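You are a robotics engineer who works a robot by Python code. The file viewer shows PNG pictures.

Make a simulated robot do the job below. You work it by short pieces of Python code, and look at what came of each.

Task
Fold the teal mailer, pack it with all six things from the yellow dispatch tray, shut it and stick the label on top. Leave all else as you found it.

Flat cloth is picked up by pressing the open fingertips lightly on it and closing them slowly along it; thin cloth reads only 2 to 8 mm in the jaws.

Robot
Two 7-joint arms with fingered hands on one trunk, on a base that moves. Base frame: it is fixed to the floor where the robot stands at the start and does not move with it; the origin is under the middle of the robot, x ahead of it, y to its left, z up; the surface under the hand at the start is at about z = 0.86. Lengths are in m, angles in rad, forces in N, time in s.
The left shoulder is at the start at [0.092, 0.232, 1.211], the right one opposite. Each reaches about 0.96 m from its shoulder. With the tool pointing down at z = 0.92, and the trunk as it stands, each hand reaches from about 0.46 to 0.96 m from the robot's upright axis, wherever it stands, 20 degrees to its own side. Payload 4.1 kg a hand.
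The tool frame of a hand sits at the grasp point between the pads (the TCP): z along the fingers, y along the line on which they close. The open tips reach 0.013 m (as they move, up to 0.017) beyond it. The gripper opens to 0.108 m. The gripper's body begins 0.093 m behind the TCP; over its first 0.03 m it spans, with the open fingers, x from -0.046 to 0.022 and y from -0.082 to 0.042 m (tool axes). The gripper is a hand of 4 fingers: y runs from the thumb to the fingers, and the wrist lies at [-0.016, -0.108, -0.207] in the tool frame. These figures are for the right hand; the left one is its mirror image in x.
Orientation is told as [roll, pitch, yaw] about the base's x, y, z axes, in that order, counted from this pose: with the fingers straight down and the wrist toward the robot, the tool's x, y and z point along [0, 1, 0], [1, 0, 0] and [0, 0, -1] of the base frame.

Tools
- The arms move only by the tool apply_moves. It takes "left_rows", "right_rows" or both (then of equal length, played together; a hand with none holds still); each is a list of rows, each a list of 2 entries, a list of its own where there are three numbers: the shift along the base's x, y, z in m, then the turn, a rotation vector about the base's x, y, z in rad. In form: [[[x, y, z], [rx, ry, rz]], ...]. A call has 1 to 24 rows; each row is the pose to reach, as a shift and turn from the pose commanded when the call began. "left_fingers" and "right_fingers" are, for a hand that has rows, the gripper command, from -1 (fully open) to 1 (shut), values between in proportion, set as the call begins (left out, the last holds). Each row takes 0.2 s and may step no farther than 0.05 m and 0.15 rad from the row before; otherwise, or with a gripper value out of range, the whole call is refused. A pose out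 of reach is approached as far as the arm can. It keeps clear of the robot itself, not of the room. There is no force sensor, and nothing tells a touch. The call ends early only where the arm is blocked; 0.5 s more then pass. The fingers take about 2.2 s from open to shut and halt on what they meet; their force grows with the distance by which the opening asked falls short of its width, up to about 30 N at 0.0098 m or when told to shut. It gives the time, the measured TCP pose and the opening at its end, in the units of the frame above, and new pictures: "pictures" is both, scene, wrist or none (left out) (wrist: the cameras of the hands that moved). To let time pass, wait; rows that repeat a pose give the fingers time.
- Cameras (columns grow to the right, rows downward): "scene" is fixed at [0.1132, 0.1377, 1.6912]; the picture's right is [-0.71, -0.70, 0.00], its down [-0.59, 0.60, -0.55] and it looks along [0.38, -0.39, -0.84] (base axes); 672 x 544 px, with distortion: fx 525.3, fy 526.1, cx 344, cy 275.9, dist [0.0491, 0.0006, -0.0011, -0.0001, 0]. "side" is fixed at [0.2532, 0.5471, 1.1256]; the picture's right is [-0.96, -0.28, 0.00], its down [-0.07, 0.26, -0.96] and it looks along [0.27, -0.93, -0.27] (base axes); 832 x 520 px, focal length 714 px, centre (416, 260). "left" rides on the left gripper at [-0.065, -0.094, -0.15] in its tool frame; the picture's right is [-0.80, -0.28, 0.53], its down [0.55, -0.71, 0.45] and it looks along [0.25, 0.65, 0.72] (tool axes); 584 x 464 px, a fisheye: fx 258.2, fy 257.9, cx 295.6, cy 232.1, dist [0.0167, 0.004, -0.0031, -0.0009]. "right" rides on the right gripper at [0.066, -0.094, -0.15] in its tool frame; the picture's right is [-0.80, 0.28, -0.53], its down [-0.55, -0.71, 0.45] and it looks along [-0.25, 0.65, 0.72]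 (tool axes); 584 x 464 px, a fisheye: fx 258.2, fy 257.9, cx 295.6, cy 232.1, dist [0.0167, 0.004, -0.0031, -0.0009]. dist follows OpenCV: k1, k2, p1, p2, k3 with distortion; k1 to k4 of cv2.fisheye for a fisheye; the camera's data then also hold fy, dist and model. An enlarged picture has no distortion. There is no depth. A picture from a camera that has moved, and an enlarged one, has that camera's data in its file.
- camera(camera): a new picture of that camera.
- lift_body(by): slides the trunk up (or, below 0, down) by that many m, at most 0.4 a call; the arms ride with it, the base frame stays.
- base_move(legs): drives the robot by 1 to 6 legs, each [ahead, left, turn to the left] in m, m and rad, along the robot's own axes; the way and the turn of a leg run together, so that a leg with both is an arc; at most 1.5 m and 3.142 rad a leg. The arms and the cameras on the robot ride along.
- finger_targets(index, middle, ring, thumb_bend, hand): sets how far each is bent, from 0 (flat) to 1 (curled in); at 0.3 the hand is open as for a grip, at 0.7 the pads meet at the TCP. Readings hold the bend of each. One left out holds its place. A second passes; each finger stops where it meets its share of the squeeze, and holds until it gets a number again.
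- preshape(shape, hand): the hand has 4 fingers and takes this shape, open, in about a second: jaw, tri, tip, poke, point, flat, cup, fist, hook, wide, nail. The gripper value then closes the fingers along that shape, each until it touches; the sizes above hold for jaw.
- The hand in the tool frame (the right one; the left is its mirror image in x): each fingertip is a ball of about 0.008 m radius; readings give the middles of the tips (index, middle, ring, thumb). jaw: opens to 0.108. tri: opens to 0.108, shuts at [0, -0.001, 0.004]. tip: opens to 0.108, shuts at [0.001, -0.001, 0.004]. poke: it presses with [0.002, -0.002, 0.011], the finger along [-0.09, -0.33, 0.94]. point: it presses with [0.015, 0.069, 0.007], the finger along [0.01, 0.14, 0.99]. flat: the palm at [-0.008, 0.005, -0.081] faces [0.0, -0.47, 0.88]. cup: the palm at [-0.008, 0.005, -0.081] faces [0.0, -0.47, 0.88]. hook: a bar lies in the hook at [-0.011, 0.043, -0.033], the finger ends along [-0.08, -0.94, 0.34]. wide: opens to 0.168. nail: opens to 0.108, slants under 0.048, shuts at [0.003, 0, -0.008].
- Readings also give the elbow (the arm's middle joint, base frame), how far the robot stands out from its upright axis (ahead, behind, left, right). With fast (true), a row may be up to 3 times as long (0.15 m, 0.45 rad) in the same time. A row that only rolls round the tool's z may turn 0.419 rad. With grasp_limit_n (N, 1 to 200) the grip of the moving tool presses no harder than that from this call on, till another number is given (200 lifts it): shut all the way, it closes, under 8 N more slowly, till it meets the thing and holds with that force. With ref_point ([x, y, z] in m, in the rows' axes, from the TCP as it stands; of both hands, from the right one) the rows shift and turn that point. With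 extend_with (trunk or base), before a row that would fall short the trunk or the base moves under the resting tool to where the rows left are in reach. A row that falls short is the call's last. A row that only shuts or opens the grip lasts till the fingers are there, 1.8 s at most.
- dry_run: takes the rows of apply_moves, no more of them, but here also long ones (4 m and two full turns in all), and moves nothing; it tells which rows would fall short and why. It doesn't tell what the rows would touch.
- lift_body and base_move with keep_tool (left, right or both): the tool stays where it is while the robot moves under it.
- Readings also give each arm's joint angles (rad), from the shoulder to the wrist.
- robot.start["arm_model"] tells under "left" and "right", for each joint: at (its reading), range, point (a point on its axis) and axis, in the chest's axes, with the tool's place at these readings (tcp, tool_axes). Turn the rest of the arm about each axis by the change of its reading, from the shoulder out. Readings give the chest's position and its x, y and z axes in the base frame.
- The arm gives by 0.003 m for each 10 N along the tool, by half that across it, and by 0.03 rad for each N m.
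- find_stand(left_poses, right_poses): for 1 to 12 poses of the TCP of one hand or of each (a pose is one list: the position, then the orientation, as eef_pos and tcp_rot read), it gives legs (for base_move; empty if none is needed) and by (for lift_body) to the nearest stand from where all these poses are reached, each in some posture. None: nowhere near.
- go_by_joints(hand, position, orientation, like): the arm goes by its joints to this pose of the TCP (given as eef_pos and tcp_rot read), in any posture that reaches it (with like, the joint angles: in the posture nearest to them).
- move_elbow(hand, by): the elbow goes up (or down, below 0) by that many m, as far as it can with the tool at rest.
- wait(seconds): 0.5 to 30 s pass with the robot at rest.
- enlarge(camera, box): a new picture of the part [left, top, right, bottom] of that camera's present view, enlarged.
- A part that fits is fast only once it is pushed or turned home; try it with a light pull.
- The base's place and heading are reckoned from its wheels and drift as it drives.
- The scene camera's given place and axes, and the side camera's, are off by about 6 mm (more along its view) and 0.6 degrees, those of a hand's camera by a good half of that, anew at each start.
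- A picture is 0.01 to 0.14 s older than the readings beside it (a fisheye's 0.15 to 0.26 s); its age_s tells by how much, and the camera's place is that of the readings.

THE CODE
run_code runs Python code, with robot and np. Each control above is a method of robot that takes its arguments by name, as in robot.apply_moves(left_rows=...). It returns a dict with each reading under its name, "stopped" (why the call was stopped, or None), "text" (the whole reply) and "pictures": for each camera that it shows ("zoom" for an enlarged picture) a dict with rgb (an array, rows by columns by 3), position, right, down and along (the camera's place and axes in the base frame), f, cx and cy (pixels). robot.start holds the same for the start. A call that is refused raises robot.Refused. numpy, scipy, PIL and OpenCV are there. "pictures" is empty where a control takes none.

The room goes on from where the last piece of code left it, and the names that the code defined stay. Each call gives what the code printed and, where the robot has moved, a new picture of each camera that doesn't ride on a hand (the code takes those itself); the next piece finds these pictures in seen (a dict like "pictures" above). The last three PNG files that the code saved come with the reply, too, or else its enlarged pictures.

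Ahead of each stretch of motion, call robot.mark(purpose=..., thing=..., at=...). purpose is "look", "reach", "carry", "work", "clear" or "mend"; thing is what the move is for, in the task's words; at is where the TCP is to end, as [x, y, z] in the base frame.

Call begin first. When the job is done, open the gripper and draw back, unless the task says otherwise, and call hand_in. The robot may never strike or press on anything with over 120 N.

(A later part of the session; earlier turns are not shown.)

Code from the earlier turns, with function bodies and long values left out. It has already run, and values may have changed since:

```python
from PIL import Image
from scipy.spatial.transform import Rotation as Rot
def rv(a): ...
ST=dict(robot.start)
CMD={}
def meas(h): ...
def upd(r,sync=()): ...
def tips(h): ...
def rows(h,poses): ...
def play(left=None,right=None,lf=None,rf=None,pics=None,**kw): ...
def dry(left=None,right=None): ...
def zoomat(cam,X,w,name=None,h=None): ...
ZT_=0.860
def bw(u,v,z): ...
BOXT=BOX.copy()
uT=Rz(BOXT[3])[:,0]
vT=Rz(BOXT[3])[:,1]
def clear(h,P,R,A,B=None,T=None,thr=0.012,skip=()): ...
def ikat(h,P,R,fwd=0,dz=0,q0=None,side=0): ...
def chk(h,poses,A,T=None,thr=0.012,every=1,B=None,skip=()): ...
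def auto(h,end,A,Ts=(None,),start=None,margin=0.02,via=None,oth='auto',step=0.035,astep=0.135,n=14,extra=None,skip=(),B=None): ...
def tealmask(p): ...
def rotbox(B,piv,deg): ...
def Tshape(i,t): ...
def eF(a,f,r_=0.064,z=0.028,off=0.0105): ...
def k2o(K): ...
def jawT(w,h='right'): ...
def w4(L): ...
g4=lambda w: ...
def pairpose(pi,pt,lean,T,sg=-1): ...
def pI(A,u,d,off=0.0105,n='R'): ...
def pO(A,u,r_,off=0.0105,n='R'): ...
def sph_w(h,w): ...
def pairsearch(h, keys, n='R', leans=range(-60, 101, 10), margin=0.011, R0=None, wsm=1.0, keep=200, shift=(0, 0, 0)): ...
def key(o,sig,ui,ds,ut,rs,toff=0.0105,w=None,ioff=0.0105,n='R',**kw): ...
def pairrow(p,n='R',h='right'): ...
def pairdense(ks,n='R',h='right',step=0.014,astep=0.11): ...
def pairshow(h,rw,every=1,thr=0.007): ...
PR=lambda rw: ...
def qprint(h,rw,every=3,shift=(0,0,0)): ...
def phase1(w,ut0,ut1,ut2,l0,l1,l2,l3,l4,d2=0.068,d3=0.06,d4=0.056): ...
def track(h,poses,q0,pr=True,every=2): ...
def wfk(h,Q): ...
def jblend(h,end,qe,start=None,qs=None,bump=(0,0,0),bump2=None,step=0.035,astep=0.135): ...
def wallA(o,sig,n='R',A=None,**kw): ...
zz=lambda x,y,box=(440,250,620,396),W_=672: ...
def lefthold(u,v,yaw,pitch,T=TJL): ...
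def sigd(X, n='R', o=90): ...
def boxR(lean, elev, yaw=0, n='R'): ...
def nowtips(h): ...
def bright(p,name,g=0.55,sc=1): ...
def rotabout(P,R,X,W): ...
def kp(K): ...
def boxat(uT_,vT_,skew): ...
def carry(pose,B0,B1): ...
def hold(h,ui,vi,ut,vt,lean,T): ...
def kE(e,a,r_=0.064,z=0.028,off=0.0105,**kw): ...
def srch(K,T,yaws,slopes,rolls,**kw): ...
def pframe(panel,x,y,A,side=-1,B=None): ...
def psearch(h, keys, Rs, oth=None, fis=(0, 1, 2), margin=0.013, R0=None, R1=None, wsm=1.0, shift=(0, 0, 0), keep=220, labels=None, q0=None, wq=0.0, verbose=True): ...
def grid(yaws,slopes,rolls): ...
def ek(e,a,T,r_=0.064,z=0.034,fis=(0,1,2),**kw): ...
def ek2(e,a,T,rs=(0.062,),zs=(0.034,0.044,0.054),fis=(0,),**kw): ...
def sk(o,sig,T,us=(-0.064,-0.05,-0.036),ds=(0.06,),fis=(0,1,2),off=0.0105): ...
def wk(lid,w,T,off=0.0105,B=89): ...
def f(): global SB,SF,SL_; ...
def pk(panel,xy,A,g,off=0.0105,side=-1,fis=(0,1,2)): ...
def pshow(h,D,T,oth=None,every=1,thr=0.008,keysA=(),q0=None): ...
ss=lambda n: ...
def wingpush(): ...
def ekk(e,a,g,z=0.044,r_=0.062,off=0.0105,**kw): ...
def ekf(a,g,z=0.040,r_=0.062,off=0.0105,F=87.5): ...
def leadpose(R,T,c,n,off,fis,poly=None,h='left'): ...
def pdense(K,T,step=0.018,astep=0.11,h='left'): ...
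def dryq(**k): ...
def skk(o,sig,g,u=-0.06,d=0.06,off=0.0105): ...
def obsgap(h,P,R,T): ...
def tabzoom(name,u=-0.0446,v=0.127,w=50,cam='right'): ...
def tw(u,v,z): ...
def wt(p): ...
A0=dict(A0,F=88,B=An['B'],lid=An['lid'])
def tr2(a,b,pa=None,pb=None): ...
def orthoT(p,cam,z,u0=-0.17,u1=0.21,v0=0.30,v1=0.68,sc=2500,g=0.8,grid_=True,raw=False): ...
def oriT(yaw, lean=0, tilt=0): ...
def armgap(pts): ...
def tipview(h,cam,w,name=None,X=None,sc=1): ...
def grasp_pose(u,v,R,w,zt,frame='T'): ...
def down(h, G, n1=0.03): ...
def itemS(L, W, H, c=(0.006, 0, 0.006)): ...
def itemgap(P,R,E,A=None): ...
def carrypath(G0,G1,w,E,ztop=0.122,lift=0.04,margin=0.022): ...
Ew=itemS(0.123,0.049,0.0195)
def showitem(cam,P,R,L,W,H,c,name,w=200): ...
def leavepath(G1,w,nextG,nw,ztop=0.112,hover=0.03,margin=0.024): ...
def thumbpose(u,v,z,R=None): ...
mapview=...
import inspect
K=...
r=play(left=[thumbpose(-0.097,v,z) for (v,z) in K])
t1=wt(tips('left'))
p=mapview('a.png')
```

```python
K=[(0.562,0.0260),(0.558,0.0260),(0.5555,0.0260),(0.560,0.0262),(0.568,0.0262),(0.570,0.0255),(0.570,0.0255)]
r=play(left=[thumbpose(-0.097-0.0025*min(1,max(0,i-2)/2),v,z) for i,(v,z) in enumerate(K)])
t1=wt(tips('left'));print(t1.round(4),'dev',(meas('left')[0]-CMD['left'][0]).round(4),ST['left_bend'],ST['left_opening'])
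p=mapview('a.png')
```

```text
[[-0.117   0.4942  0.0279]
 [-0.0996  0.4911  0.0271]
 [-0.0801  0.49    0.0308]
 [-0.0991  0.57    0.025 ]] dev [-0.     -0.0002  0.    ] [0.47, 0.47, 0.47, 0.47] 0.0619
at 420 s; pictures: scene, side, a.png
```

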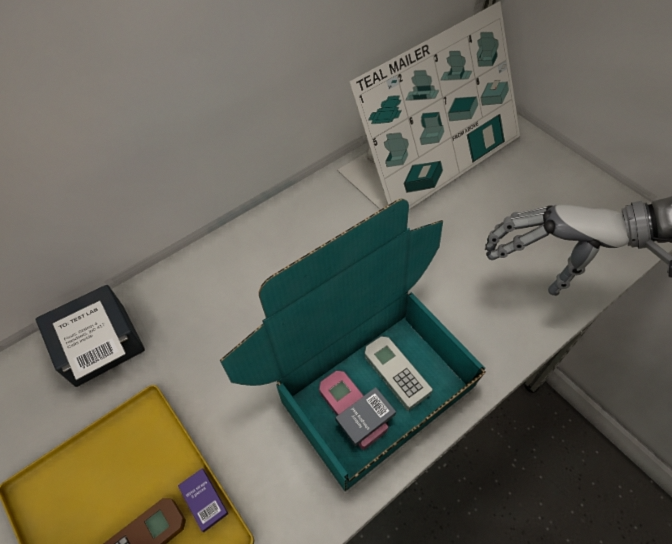

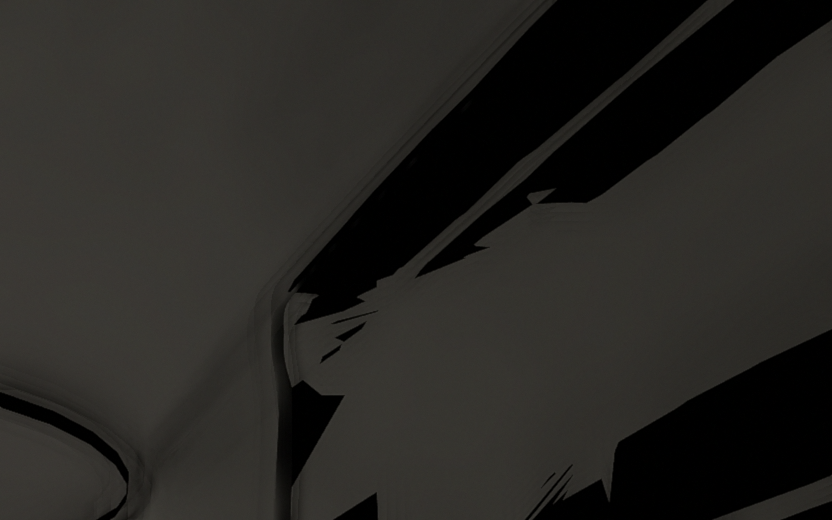

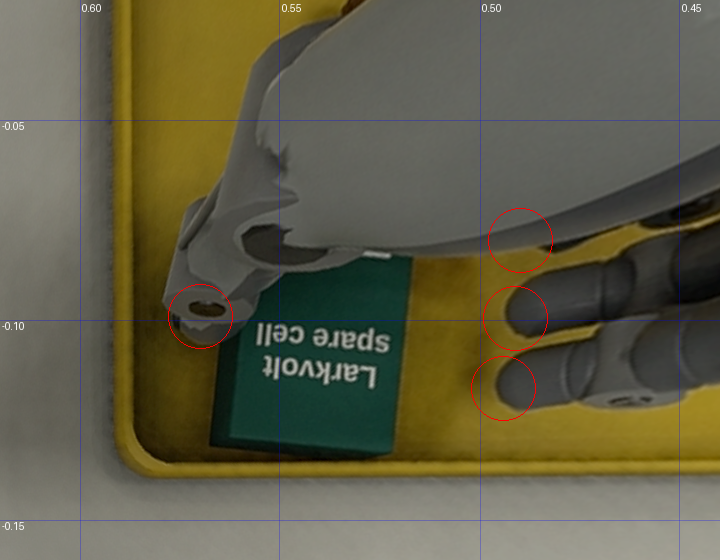

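```python
Rg=oriT(-95,0,-2)
G=thumbpose(-0.0995,0.571,0.0172,Rg)
robot.mark(purpose='reach',thing='green carton',at=list(G[0]))
r=play(left=[thumbpose(-0.0995,0.571,0.0215,oriT(-94.5,0,-2)),G])
print(wt(tips('left')).round(4),'dev',(meas('left')[0]-CMD['left'][0]).round(4))
if abs((meas('left')[0]-CMD['left'][0])[2])<0.0016:
    G2=(G[0]+0.003*vT,G[1])
    r=play(left=[G2],lf=1,grasp_limit_n=9)
    print(wt(tips('left')).round(4),'dev',(meas('left')[0]-CMD['left'][0]).round(4),ST['left_bend'],ST['left_opening'])
p=mapview('a.png')
z=zoomat('scene',bw(0,0,0.03),200);
I=orthoT(z,'scene',0.041,u0=-0.18,u1=0.03,v0=-0.08,v1=0.22,sc=3500);I.save('b.png')
```

```text
[[-0.1174  0.4958  0.02  ]
 [-0.1     0.4925  0.0192]
 [-0.0805  0.491   0.0229]
 [-0.0983  0.5713  0.0171]] dev [ 0.0009 -0.      0.0004]
[[-0.1185  0.5035  0.0193]
 [-0.101   0.5013  0.0192]
 [-0.0822  0.4989  0.0231]
 [-0.1016  0.5667  0.0181]] dev [-0.0009 -0.0016  0.0002] [0.53, 0.52, 0.52, 0.51] 0.0507
at 421 s; pictures: scene, side, a.png, b.png
```

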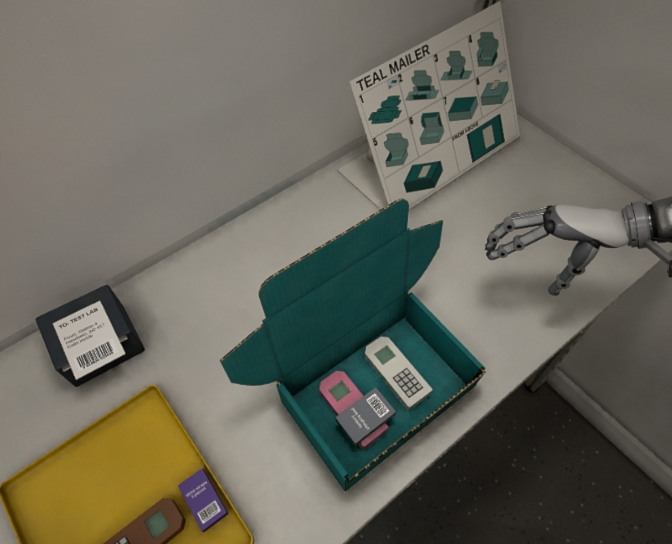

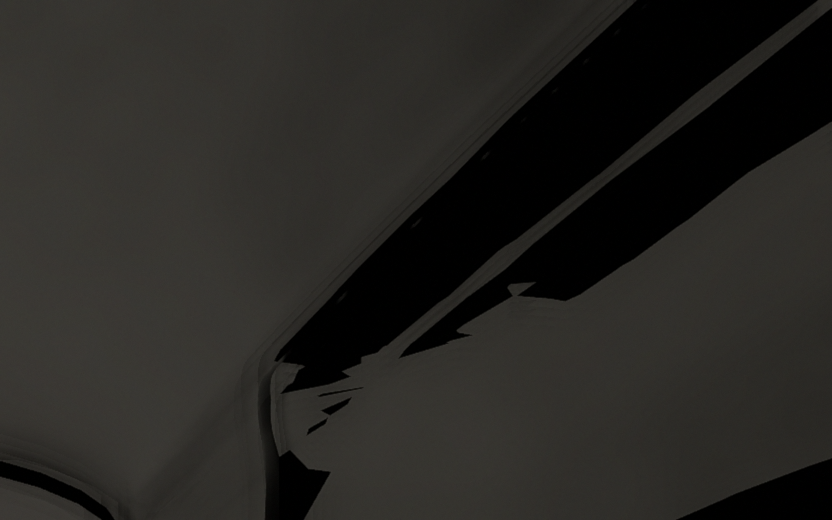

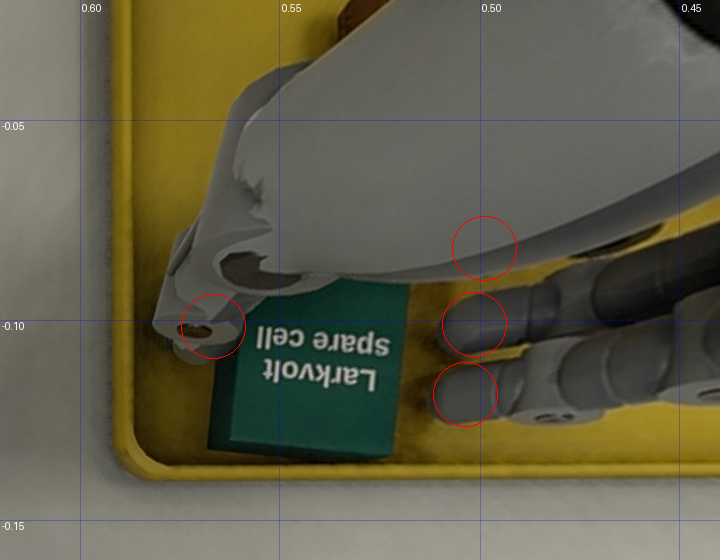

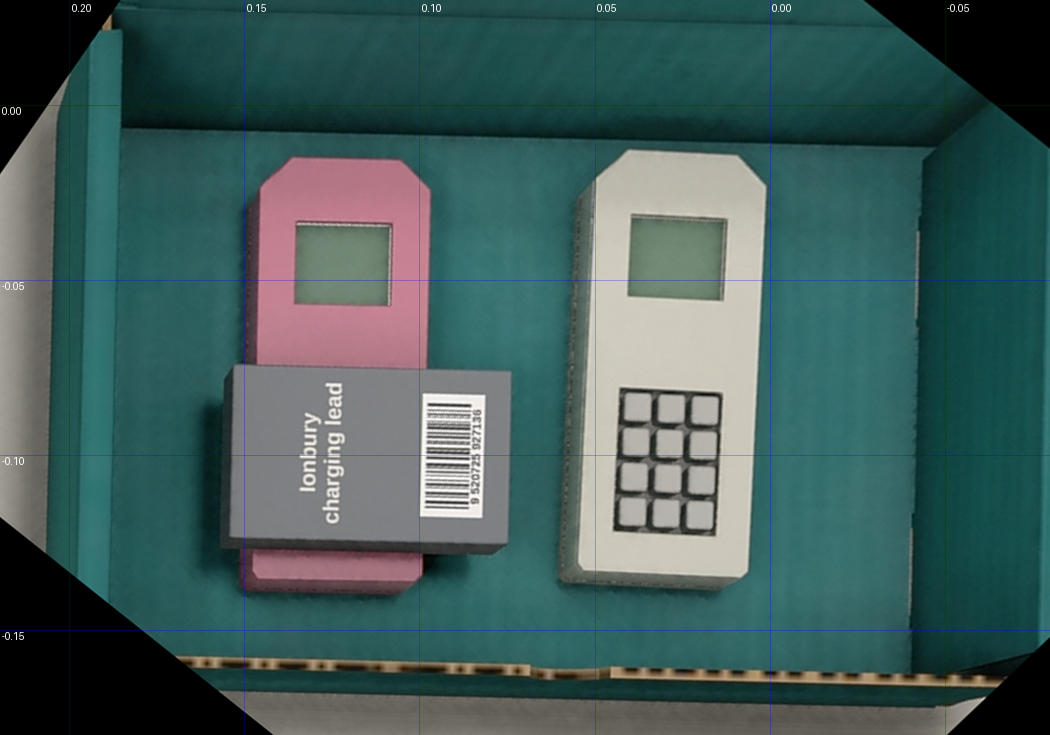

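```python
r=robot.camera(camera='left');upd(r) if 'left_eef_pos' in r else None
print(ST['time_s'],wt(tips('left')).round(4),'dev',(meas('left')[0]-CMD['left'][0]).round(4),ST['left_bend'],ST['left_opening'])
p=mapview('a.png')
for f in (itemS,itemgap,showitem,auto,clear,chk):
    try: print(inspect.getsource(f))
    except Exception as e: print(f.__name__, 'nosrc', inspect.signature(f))
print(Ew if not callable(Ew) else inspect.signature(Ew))
```

```text
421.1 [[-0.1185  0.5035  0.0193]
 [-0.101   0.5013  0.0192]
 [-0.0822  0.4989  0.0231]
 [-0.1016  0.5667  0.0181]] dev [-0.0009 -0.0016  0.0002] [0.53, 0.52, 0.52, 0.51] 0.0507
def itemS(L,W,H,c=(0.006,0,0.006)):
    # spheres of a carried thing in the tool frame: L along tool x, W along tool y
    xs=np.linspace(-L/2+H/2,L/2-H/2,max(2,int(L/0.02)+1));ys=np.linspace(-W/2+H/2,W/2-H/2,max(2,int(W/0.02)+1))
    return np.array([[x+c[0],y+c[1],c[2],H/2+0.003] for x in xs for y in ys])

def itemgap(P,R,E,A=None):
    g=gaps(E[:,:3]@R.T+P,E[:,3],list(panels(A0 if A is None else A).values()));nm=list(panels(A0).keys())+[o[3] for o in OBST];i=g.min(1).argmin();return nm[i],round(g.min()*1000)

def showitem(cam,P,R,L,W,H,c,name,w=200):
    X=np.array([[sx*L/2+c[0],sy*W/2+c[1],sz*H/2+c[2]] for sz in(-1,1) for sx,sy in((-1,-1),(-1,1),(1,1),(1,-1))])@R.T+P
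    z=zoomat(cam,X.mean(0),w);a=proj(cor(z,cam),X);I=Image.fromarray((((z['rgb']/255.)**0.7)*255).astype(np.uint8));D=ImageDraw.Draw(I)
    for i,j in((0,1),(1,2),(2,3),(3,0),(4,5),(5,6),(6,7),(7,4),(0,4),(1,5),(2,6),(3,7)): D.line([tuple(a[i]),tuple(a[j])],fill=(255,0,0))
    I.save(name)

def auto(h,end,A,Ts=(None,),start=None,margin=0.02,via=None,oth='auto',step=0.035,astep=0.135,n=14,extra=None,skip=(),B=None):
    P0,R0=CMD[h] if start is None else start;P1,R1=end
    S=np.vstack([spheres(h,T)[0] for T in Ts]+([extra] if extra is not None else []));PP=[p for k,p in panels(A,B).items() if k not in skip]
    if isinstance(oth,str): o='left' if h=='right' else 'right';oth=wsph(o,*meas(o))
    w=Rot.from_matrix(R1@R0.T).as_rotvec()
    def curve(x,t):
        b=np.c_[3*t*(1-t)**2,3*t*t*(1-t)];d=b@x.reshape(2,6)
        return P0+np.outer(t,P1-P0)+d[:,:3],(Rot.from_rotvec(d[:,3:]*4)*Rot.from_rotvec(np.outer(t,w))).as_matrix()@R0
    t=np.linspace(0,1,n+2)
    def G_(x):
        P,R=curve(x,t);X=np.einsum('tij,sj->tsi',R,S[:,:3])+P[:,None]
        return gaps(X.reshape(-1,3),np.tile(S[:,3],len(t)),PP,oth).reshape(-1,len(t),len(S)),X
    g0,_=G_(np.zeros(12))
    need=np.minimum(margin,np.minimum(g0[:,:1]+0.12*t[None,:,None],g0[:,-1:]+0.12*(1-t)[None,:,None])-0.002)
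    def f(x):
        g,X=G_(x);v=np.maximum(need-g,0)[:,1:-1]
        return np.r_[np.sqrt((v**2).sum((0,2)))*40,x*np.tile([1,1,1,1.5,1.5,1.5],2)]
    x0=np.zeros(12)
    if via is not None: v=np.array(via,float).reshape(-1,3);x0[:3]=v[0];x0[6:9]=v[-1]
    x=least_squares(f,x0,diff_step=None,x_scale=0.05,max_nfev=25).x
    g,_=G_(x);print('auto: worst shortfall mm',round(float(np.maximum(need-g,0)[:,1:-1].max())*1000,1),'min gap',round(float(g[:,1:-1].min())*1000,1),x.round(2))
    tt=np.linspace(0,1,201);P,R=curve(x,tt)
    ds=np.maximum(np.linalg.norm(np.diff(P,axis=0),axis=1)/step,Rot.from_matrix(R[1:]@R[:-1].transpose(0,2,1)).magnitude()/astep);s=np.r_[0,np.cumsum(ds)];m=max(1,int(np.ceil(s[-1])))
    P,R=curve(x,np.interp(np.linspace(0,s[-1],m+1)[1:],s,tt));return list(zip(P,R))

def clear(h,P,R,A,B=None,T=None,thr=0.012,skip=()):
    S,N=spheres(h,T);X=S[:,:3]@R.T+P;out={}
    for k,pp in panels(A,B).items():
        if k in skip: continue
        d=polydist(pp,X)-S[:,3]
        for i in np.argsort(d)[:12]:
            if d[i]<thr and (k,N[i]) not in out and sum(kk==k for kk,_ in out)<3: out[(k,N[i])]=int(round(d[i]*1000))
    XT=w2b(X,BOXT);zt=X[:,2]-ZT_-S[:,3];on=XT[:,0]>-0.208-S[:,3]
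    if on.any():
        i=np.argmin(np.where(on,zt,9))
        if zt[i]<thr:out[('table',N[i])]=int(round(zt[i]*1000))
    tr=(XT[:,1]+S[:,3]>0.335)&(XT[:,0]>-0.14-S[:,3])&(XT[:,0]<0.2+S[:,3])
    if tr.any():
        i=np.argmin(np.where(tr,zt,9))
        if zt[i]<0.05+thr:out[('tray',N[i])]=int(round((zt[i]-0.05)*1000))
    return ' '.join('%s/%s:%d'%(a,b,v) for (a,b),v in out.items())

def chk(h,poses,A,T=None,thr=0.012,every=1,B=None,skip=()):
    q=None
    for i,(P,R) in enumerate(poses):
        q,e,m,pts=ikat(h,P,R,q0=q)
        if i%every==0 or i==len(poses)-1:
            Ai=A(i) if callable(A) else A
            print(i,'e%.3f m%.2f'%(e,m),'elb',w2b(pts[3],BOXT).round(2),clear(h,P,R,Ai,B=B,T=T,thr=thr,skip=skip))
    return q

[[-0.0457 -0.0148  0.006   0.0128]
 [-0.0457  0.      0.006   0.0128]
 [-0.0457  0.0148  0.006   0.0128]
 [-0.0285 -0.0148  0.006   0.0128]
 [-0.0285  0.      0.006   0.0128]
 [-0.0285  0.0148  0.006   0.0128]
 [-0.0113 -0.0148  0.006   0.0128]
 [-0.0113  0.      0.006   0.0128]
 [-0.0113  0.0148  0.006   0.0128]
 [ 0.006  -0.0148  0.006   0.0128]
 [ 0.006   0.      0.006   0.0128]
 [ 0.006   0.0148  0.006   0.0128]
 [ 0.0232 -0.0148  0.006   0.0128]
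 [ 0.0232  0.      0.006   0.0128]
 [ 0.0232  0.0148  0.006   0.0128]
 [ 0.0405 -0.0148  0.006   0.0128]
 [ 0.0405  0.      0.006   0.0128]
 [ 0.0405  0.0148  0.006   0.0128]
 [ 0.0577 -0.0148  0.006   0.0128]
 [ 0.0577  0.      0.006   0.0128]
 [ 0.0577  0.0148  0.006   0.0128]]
at 421 s; pictures: a.png
```

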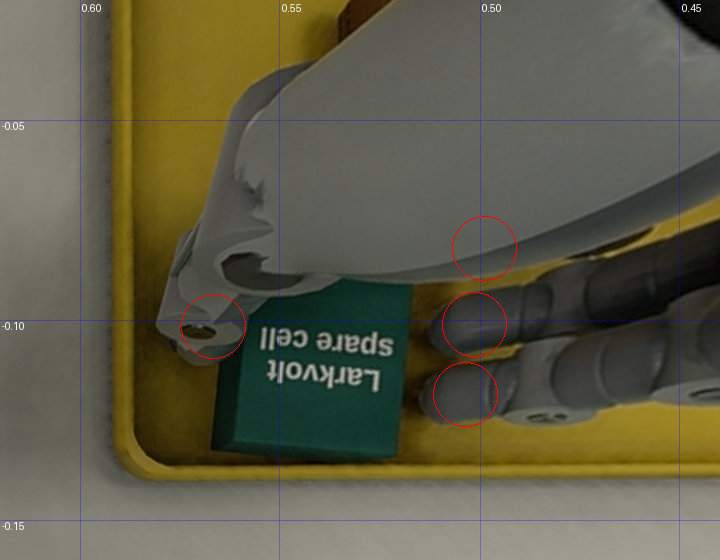

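```python
upd(robot.wait(seconds=0.8))
print(ST['time_s'],wt(tips('left')).round(4),'dev',(meas('left')[0]-CMD['left'][0]).round(4),ST['left_bend'],ST['left_opening'])
p=mapview('a.png')
```

```text
422.1 [[-0.1165  0.5103  0.0184]
 [-0.0997  0.5087  0.0184]
 [-0.0811  0.5086  0.0234]
 [-0.1019  0.5622  0.0179]] dev [-0.0003 -0.0018  0.0002] [0.57, 0.57, 0.59, 0.56] 0.0361
at 422 s; pictures: scene, side, a.png
```

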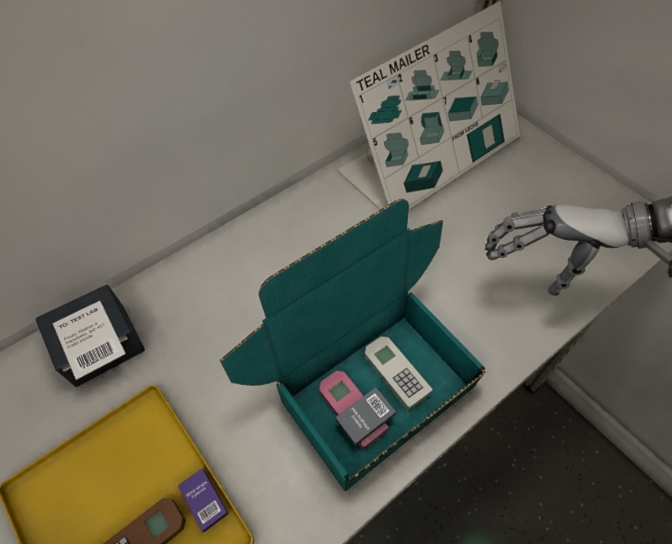

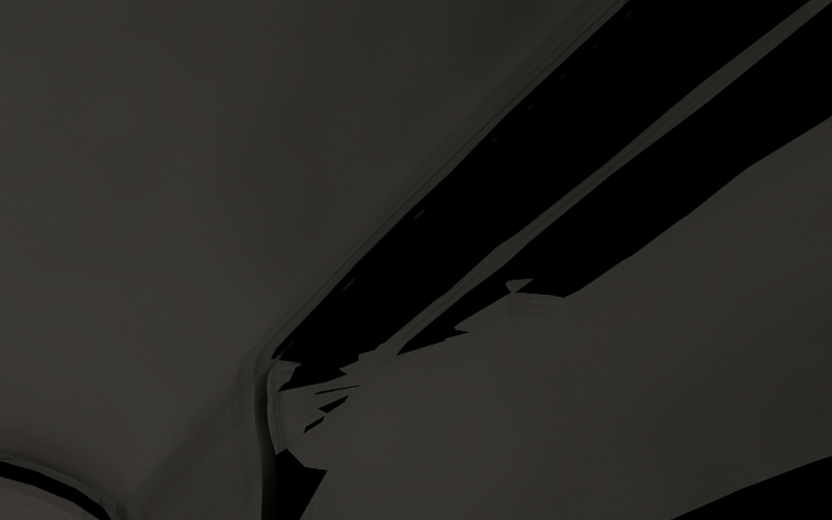

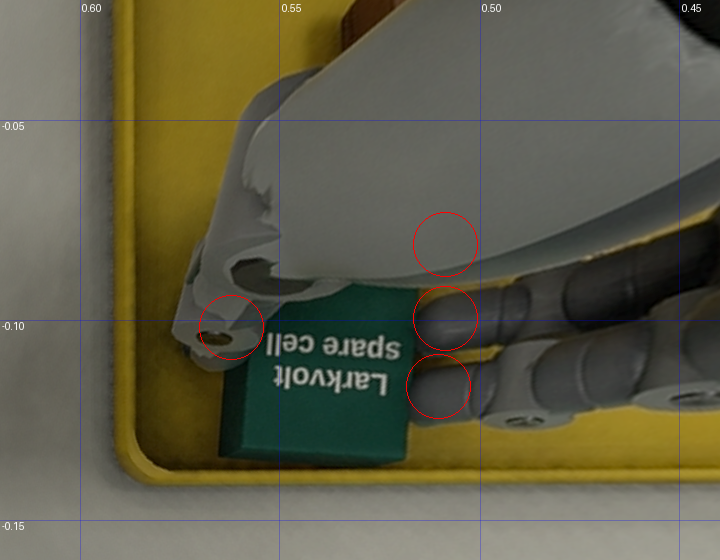

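```python
Pm,Rm=meas('left');cg=Rm.T@(tw(-0.0985,0.5372,0.0128)-Pm);print('c',cg.round(4),'meas z',Pm[2]-ZT_,'cmd z',CMD['left'][0][2]-ZT_)
Eg=itemS(0.071,0.041,0.0135,cg)
R1=oriT(-1.4-2,0,-2)
P1=bw(-0.0205,0.046,0)-R1@cg;P1[2]=Pm[2]+(0.041-0.0062)+0.0008
G1=(P1,R1);G0=(CMD['left'][0]+0.001*uT,CMD['left'][1])
C1,C2=carrypath(G0,G1,0.04,Eg,ztop=0.118)
print(len(C1),len(C2));chk('left',C1[3:]+C2,A0,T=jawT(0.052,'left'),every=2)
print([itemgap(P,R,Eg) for P,R in (C1+C2)[3::2]])
print(dryq(left=C1+C2))
```

```text
c [ 0.0078 -0.0043  0.0088] meas z 0.02180000000000004 cmd z 0.02156683198695053
Traceback (most recent call last):
  File "code214", line 13, in carrypath
    mid_=auto('left',top,A0,Ts=(jawT(w,'left'),),start=c,via=[[0,0,0.1],[0,0,0.05]],margin=margin,extra=E,step=0.036)
  File "code86", line 17, in auto
    S=np.vstack([spheres(h,T)[0] for T in Ts]+([extra] if extra is not None else []));PP=[p for k,p in panels(A,B).items() if k not in skip]
                                                                                                       ~~~~~~^^^^^
  File "code36", line 9, in panels
    T=frames(A);return {k:b2w((np.c_[np.array(p),np.zeros(len(p))]@T[k][:3,:3].T+T[k][:3,3])*0.994,B) for k,p in polys().items()}
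  File "code12", line 23, in frames
    g=G;U,V,H,EV=g['U'],g['V'],g['H'],g['EV'];T={'base':np.eye(4)};a=lambda k:A.get(k,0)
                 ~^^^^^
TypeError: tuple indices must be integers or slices, not str
at 422 s; pictures: none, as the robot has not moved
```

```python
import linecache,re
ks=sorted([k for k in linecache.cache if re.fullmatch(r'code\d+',k)],key=lambda k:int(k[4:]))
print(len(ks))
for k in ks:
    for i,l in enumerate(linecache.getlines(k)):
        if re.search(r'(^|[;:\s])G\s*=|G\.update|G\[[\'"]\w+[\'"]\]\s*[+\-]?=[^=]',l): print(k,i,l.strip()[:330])
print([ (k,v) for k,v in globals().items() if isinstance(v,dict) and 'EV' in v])
```

```text
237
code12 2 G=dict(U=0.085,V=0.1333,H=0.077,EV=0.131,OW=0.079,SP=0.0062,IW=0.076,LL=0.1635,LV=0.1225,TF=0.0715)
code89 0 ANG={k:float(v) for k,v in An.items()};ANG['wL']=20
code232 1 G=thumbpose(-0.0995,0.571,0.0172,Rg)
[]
at 422 s; pictures: none, as the robot has not moved
```

```python
G=dict(U=0.085,V=0.1333,H=0.077,EV=0.131,OW=0.079,SP=0.0062,IW=0.076,LL=0.1635,LV=0.1225,TF=0.0715);GEOM=dict(G)
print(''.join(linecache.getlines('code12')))
C1,C2=carrypath(G0,G1,0.04,Eg,ztop=0.118)
print(len(C1),len(C2));chk('left',C1[3:]+C2,A0,T=jawT(0.052,'left'),every=2)
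print([itemgap(P,R,Eg) for P,R in (C1+C2)[3::2]])
print(dryq(left=C1+C2))
```

```text
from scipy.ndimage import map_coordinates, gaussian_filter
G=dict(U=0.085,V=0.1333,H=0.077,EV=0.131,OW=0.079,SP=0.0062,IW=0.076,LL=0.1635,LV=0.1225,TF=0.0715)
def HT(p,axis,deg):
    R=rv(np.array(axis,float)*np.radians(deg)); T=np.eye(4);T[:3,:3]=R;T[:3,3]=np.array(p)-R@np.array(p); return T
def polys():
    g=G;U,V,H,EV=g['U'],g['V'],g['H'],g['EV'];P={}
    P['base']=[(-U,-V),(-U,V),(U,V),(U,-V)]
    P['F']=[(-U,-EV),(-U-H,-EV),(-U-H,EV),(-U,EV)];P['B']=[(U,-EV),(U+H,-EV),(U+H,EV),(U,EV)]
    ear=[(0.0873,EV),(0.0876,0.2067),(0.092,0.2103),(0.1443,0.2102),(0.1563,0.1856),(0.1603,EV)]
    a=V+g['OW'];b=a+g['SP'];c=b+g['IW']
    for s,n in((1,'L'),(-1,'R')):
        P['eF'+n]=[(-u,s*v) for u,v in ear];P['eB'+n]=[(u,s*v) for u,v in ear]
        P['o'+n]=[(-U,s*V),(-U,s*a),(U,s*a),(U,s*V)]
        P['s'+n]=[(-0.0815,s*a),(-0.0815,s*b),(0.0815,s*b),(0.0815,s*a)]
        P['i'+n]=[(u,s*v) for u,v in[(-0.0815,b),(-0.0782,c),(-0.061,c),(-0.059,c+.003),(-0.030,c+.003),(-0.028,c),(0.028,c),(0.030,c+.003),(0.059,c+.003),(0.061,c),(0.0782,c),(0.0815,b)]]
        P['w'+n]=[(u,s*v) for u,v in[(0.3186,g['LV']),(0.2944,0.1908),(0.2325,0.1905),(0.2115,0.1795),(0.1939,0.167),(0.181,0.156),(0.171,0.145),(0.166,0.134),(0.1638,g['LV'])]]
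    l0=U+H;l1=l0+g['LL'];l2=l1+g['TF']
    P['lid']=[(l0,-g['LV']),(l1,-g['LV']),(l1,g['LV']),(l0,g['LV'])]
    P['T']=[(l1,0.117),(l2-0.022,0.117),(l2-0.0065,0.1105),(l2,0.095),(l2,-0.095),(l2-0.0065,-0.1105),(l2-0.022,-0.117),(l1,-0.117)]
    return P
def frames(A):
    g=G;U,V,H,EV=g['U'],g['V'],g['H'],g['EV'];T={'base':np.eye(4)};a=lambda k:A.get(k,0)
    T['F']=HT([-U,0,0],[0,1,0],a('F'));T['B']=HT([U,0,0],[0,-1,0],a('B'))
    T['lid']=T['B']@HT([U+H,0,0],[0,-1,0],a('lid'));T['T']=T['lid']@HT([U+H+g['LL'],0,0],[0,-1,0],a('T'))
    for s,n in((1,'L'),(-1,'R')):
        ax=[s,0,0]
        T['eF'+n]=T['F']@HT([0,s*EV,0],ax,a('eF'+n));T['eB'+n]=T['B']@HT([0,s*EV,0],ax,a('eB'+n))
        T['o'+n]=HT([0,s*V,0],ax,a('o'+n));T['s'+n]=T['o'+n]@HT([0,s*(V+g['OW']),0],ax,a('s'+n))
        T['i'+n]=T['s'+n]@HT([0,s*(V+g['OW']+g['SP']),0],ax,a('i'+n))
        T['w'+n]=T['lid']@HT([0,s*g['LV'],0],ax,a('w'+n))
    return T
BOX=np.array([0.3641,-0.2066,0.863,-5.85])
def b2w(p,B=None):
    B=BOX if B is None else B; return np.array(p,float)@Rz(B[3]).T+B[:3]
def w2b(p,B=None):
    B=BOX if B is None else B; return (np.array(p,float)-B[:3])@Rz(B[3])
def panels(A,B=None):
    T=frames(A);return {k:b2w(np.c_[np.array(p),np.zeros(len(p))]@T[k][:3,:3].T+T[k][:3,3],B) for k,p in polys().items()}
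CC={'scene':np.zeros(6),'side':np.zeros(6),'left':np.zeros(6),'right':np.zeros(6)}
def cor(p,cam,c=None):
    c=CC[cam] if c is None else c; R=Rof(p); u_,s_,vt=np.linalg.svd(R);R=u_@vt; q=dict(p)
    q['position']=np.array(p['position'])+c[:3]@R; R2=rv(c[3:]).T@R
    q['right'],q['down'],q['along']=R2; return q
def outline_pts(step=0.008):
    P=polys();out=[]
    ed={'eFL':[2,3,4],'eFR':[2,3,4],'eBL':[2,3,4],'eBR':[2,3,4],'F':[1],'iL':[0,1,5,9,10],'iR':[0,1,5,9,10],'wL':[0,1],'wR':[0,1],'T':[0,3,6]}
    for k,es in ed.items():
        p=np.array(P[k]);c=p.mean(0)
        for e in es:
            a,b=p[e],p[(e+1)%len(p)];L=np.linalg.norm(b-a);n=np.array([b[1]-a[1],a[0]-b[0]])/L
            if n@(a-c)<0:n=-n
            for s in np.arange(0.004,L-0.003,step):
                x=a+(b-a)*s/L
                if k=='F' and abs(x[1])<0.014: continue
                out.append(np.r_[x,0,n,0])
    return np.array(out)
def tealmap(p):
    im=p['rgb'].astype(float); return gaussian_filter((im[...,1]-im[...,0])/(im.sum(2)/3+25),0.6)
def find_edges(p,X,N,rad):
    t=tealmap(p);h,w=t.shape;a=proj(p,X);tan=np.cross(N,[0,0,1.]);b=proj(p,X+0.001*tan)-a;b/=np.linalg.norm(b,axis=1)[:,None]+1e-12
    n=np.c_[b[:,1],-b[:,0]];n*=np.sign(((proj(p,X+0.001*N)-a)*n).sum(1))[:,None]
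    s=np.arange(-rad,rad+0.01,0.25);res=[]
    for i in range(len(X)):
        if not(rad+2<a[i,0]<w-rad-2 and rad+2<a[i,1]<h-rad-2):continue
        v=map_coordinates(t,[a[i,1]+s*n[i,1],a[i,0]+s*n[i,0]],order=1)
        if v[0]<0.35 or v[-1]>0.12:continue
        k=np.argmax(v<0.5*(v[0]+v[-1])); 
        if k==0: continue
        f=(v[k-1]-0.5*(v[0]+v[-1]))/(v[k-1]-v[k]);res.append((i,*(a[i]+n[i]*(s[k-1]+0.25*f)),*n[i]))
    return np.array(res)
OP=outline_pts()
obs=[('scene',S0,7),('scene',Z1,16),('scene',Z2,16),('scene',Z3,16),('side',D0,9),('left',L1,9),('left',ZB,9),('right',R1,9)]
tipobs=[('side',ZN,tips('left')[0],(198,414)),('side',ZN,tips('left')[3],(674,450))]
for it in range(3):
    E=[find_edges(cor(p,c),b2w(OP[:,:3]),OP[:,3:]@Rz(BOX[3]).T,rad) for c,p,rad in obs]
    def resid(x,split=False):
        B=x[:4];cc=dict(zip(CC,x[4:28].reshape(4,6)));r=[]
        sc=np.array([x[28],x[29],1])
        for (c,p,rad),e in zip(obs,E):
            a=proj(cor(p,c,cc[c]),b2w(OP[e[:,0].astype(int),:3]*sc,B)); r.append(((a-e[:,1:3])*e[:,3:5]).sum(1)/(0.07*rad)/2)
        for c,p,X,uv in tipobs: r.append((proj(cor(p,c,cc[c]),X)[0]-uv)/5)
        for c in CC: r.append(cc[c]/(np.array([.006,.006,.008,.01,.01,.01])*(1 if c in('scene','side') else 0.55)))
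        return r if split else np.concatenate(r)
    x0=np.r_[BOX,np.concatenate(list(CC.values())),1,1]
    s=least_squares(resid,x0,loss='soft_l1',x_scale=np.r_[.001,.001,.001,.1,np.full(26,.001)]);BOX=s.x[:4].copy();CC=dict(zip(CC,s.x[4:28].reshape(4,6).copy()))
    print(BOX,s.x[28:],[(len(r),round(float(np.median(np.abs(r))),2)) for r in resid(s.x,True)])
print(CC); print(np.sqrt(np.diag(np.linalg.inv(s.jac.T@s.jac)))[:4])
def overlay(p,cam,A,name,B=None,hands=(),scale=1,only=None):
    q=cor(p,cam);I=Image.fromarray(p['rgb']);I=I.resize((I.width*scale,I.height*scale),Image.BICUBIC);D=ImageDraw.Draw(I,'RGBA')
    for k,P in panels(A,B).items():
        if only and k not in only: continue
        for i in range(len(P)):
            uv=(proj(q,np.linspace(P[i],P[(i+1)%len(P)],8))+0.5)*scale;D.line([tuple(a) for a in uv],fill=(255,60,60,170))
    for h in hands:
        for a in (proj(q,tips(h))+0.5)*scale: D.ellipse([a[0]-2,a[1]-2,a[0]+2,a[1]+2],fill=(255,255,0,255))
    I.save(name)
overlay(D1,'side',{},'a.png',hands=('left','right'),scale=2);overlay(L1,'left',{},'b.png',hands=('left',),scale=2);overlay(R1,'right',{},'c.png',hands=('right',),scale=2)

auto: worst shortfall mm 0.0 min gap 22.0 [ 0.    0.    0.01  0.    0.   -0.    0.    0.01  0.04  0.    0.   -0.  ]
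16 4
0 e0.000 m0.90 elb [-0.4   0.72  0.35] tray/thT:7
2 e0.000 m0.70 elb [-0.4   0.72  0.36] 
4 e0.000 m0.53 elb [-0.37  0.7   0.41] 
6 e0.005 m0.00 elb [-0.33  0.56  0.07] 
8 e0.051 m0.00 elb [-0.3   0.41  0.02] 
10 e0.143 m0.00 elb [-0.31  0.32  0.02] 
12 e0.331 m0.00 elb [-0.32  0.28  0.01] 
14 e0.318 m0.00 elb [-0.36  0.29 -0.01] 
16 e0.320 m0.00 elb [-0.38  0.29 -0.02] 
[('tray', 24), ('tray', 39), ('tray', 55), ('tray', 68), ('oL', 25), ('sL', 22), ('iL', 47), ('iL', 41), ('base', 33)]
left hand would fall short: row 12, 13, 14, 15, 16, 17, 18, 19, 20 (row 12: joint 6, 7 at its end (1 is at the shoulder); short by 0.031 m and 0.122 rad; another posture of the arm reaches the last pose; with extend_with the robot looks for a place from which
at 422 s; pictures: scene, side
```

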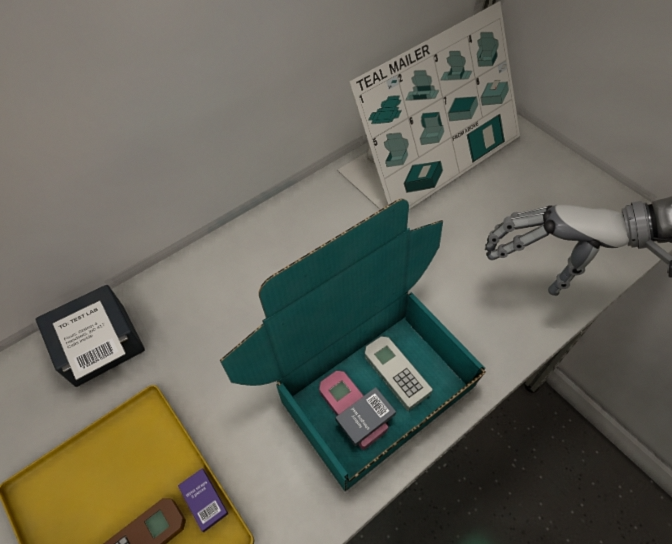

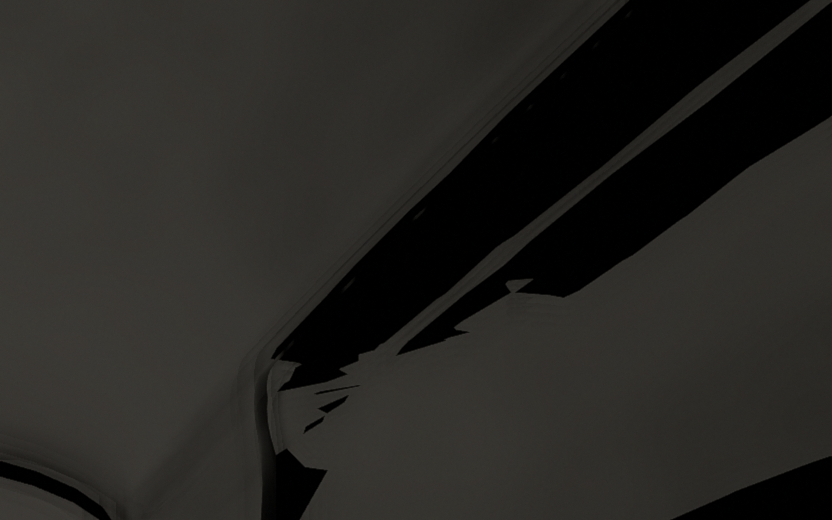

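```python
print(ST['left_joint angles'],wt(np.array(ST['left_elbow'])))
am=robot.start['arm_model']['left'];print([ (j['range']) for j in am['joints']] if 'joints' in am else am)
q=None
for P,R in C1+C2:
    q,e,m,pts=ikat('left',P,R,q0=q);print(wt(P).round(3),np.round(np.degrees(np.arctan2(R[1,1],R[0,1]))-BOXT[3]),np.round(q,2),round(e,3),wt(pts[3]).round(2))
print(dry(left=C1+C2) if 0 else robot.dry_run(left_rows=rows('left',C1+C2))['text'])
```

```text
[1.417, 1.477, -2.087, 1.55, -0.4, 0.99, 1.073] [-0.3598  0.697   0.4097]
{'at': [1.65492, 0.55571, -1.33518, 1.43239, -2.03209, 1.34146, -1.85686], 'range': [[-1.15192, 2.96706], [-0.40143, 2.56563], [-2.56563, 2.56563], [0.03491, 2.51327], [-2.86234, 2.86234], [-2.00713, 2.00713], [-3.00197, 3.00197]], 'point': [[0.0656, 0.1677, 0.0003], [0.0872, 0.2343, 0.0227], [0.1979, 0.2594, 0.0406], [0.4633, 0.2871, 0.0813], [0.53, 0.1994, 0.085], [0.5603, -0.0288, 0.0445], [0.5937, -0.0289, 0.0008]], 'axis': [[0.0011, -0.9558, -0.2939], [-0.0875, -0.2929, 0.9521], [-0.9635, -0.2179, -0.1556], [0.1442, 0.0674, -0.9873], [-0.3564, 0.9343, 0.0117], [0.7625, 0.2836, 0.5815], [-0.6069, 0.0019, 0.7948]], 'slides': [False, False, False, False, False, False, False], 'tcp': [0.6698, -0.0455, -0.1618], 'tool_axes': [[0.0, 1.0, -0.0024], [1.0, 0.0, 0.0063], [0.0063, -0.0024, -1.0]]}
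[-0.105  0.536  0.03 ] -95.0 [ 0.91  1.46 -1.31  1.48 -0.74  1.17  1.33] 0.0 [-0.39  0.72  0.34]
[-0.105  0.536  0.044] -95.0 [ 0.89  1.47 -1.26  1.49 -0.76  1.2   1.36] 0.0 [-0.39  0.72  0.34]
[-0.105  0.536  0.062] -95.0 [ 0.92  1.49 -1.26  1.5  -0.75  1.22  1.38] 0.0 [-0.4   0.72  0.35]
[-0.105  0.503  0.069] -88.0 [ 0.91  1.51 -1.23  1.61 -0.78  1.09  1.56] 0.0 [-0.4   0.72  0.35]
[-0.104  0.47   0.077] -81.0 [ 0.94  1.52 -1.24  1.72 -0.81  0.96  1.75] 0.0 [-0.4   0.72  0.36]
[-0.103  0.438  0.085] -74.0 [ 1.03  1.53 -1.33  1.82 -0.87  0.81  1.95] 0.0 [-0.4   0.72  0.37]
[-0.102  0.405  0.093] -67.0 [ 1.19  1.53 -1.48  1.91 -0.95  0.67  2.19] 0.0 [-0.38  0.71  0.39]
[-0.101  0.372  0.1  ] -60.0 [ 1.42  1.5  -1.71  1.98 -1.07  0.52  2.48] 0.0 [-0.37  0.7   0.42]
[-0.1    0.34   0.107] -53.0 [ 1.75  1.41 -2.06  2.04 -1.21  0.35  2.83] 0.0 [-0.34  0.67  0.47]
[-0.099  0.307  0.114] -46.0 [ 0.52  0.58 -0.    2.09 -2.09  1.77  3.  ] 0.005 [-0.33  0.56  0.07]
[-0.099  0.274  0.119] -39.0 [ 0.54  0.3   0.1   2.17 -2.38  2.01  3.  ] 0.001 [-0.31  0.46  0.03]
[-0.098  0.24   0.122] -31.0 [ 0.57  0.16  0.08  2.23 -2.61  2.01  3.  ] 0.051 [-0.3   0.41  0.03]
[-0.097  0.207  0.124] -24.0 [ 0.57  0.    0.05  2.28 -2.86  2.01  3.  ] 0.084 [-0.3   0.35  0.02]
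[-0.096  0.173  0.124] -17.0 [ 0.58 -0.06 -0.07  2.31 -2.86  2.01  3.  ] 0.143 [-0.31  0.32  0.02]
[-0.095  0.14   0.122] -10.0 [ 0.57 -0.11 -0.18  2.32 -2.86  2.01  3.  ] 0.236 [-0.31  0.3   0.02]
[-0.094  0.106  0.118] -3.0 [ 0.55 -0.16 -0.29  2.34 -2.86  2.01  3.  ] 0.331 [-0.32  0.28  0.02]
[-0.094  0.106  0.095] -3.0 [ 0.49 -0.15 -0.3   2.32 -2.86  2.01  3.  ] 0.321 [-0.34  0.29  0.  ]
[-0.094  0.106  0.071] -3.0 [ 0.42 -0.14 -0.31  2.31 -2.86  1.99  3.  ] 0.318 [-0.36  0.29 -0.01]
[-0.094  0.106  0.064] -3.0 [ 0.4  -0.14 -0.32  2.31 -2.86  1.97  3.  ] 0.319 [-0.37  0.29 -0.01]
[-0.094  0.106  0.057] -3.0 [ 0.38 -0.15 -0.32  2.31 -2.86  1.95  3.  ] 0.32 [-0.38  0.29 -0.01]
left hand would fall short: row 12, 13, 14, 15, 16, 17, 18, 19, 20 (row 12: joint 6, 7 at its end (1 is at the shoulder); short by 0.031 m and 0.122 rad; another posture of the arm reaches the last pose; with extend_with the robot looks for a place from which the rows are in reach)
left fingertips at the last pose, as now bent (base frame): [[0.297, -0.094, 0.914], [0.3, -0.078, 0.914], [0.302, -0.059, 0.918], [0.246, -0.074, 0.913]]
at 422 s; pictures: scene, side
```

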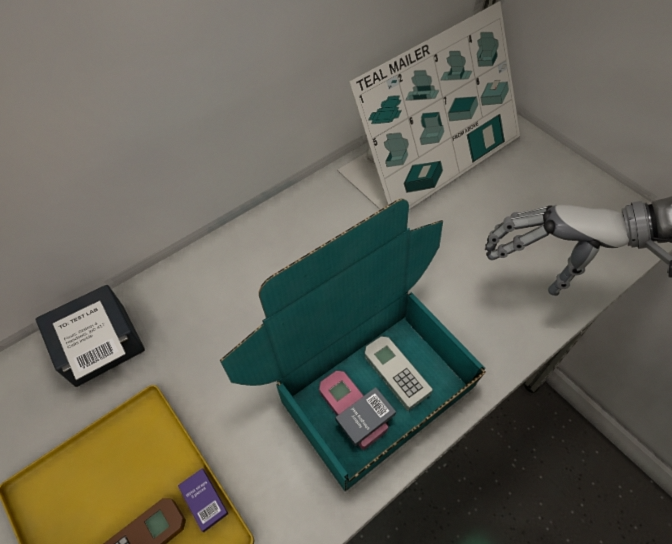

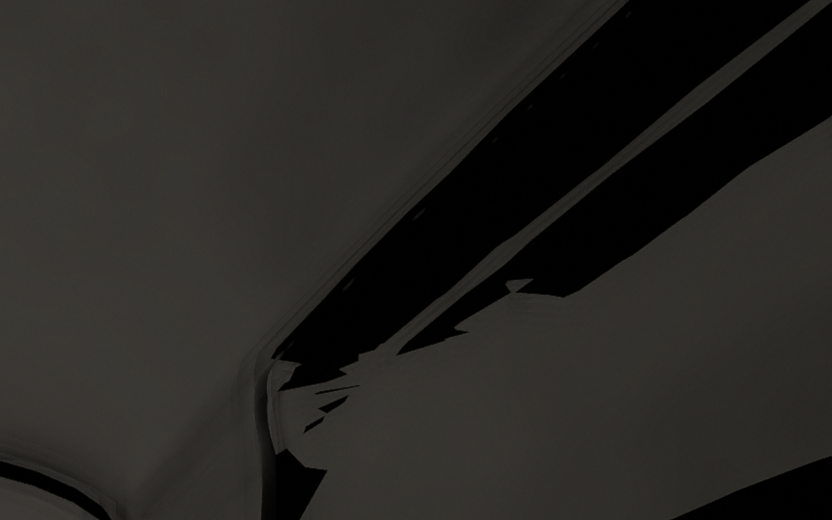

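```python
def retime(C,R0,R1,a,b):
    n=len(C);out=[];sl=Rot.from_matrix(R1@R0.T).as_rotvec()
    for i,(P,R) in enumerate(C):
        s=np.clip(((i+1)/n-a)/(b-a),0,1);out.append((P,rv(sl*s)@R0))
    return out
for a,b in ((0,0.5),(0,0.7),(0.2,1),(0.4,1),(0.6,1)):
    C=C1[:3]+retime(C1[3:],G0[1],G1[1],a,b)+C2
    print(a,b,dryq(left=C)[:200])
for q0 in ([1.65,0.556,-1.335,1.43,-2.03,1.34,-1.857],[1.4,1.4,-1.8,2.0,0.8,-0.8,0.5]):
    q,e,m,pts=ikat('left',*G1,q0=np.array(q0));print(q.round(2),e,m,wt(pts[3]))
```

```text
0 0.5 left hand would fall short: row 9, 10, 11, 12, 13, 14, 15, 16, 17, 18, 19, 20 (row 9: joint 6, 7 at its end (1 is at the shoulder); short by 0.028 m and 0.209 rad; another posture of the arm reaches t
0 0.7 left hand would fall short: row 10, 11, 12, 13, 14, 15, 16, 17, 18, 19, 20 (row 10: joint 6, 7 at its end (1 is at the shoulder); short by 0.018 m and 0.087 rad; another posture of the arm reaches the
0.2 1 left hand would fall short: row 12, 13, 14, 15, 16, 17, 18, 19, 20 (row 12: joint 6, 7 at its end (1 is at the shoulder); short by 0.009 m and 0.035 rad; another posture of the arm reaches the last po
0.4 1 every row is in reach
0.6 1 every row is in reach
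[ 1.82  0.53 -1.75  2.   -2.18  1.24 -1.18] 3.142221254694391e-16 0.5138449753287091 [-0.1521  0.3944  0.4541]
[ 1.43  0.59 -1.64  2.29  0.64 -1.58  2.01] 3.732041466404094e-16 0.21857397326629124 [-0.1518  0.4613  0.3181]
at 422 s; pictures: scene, side
```

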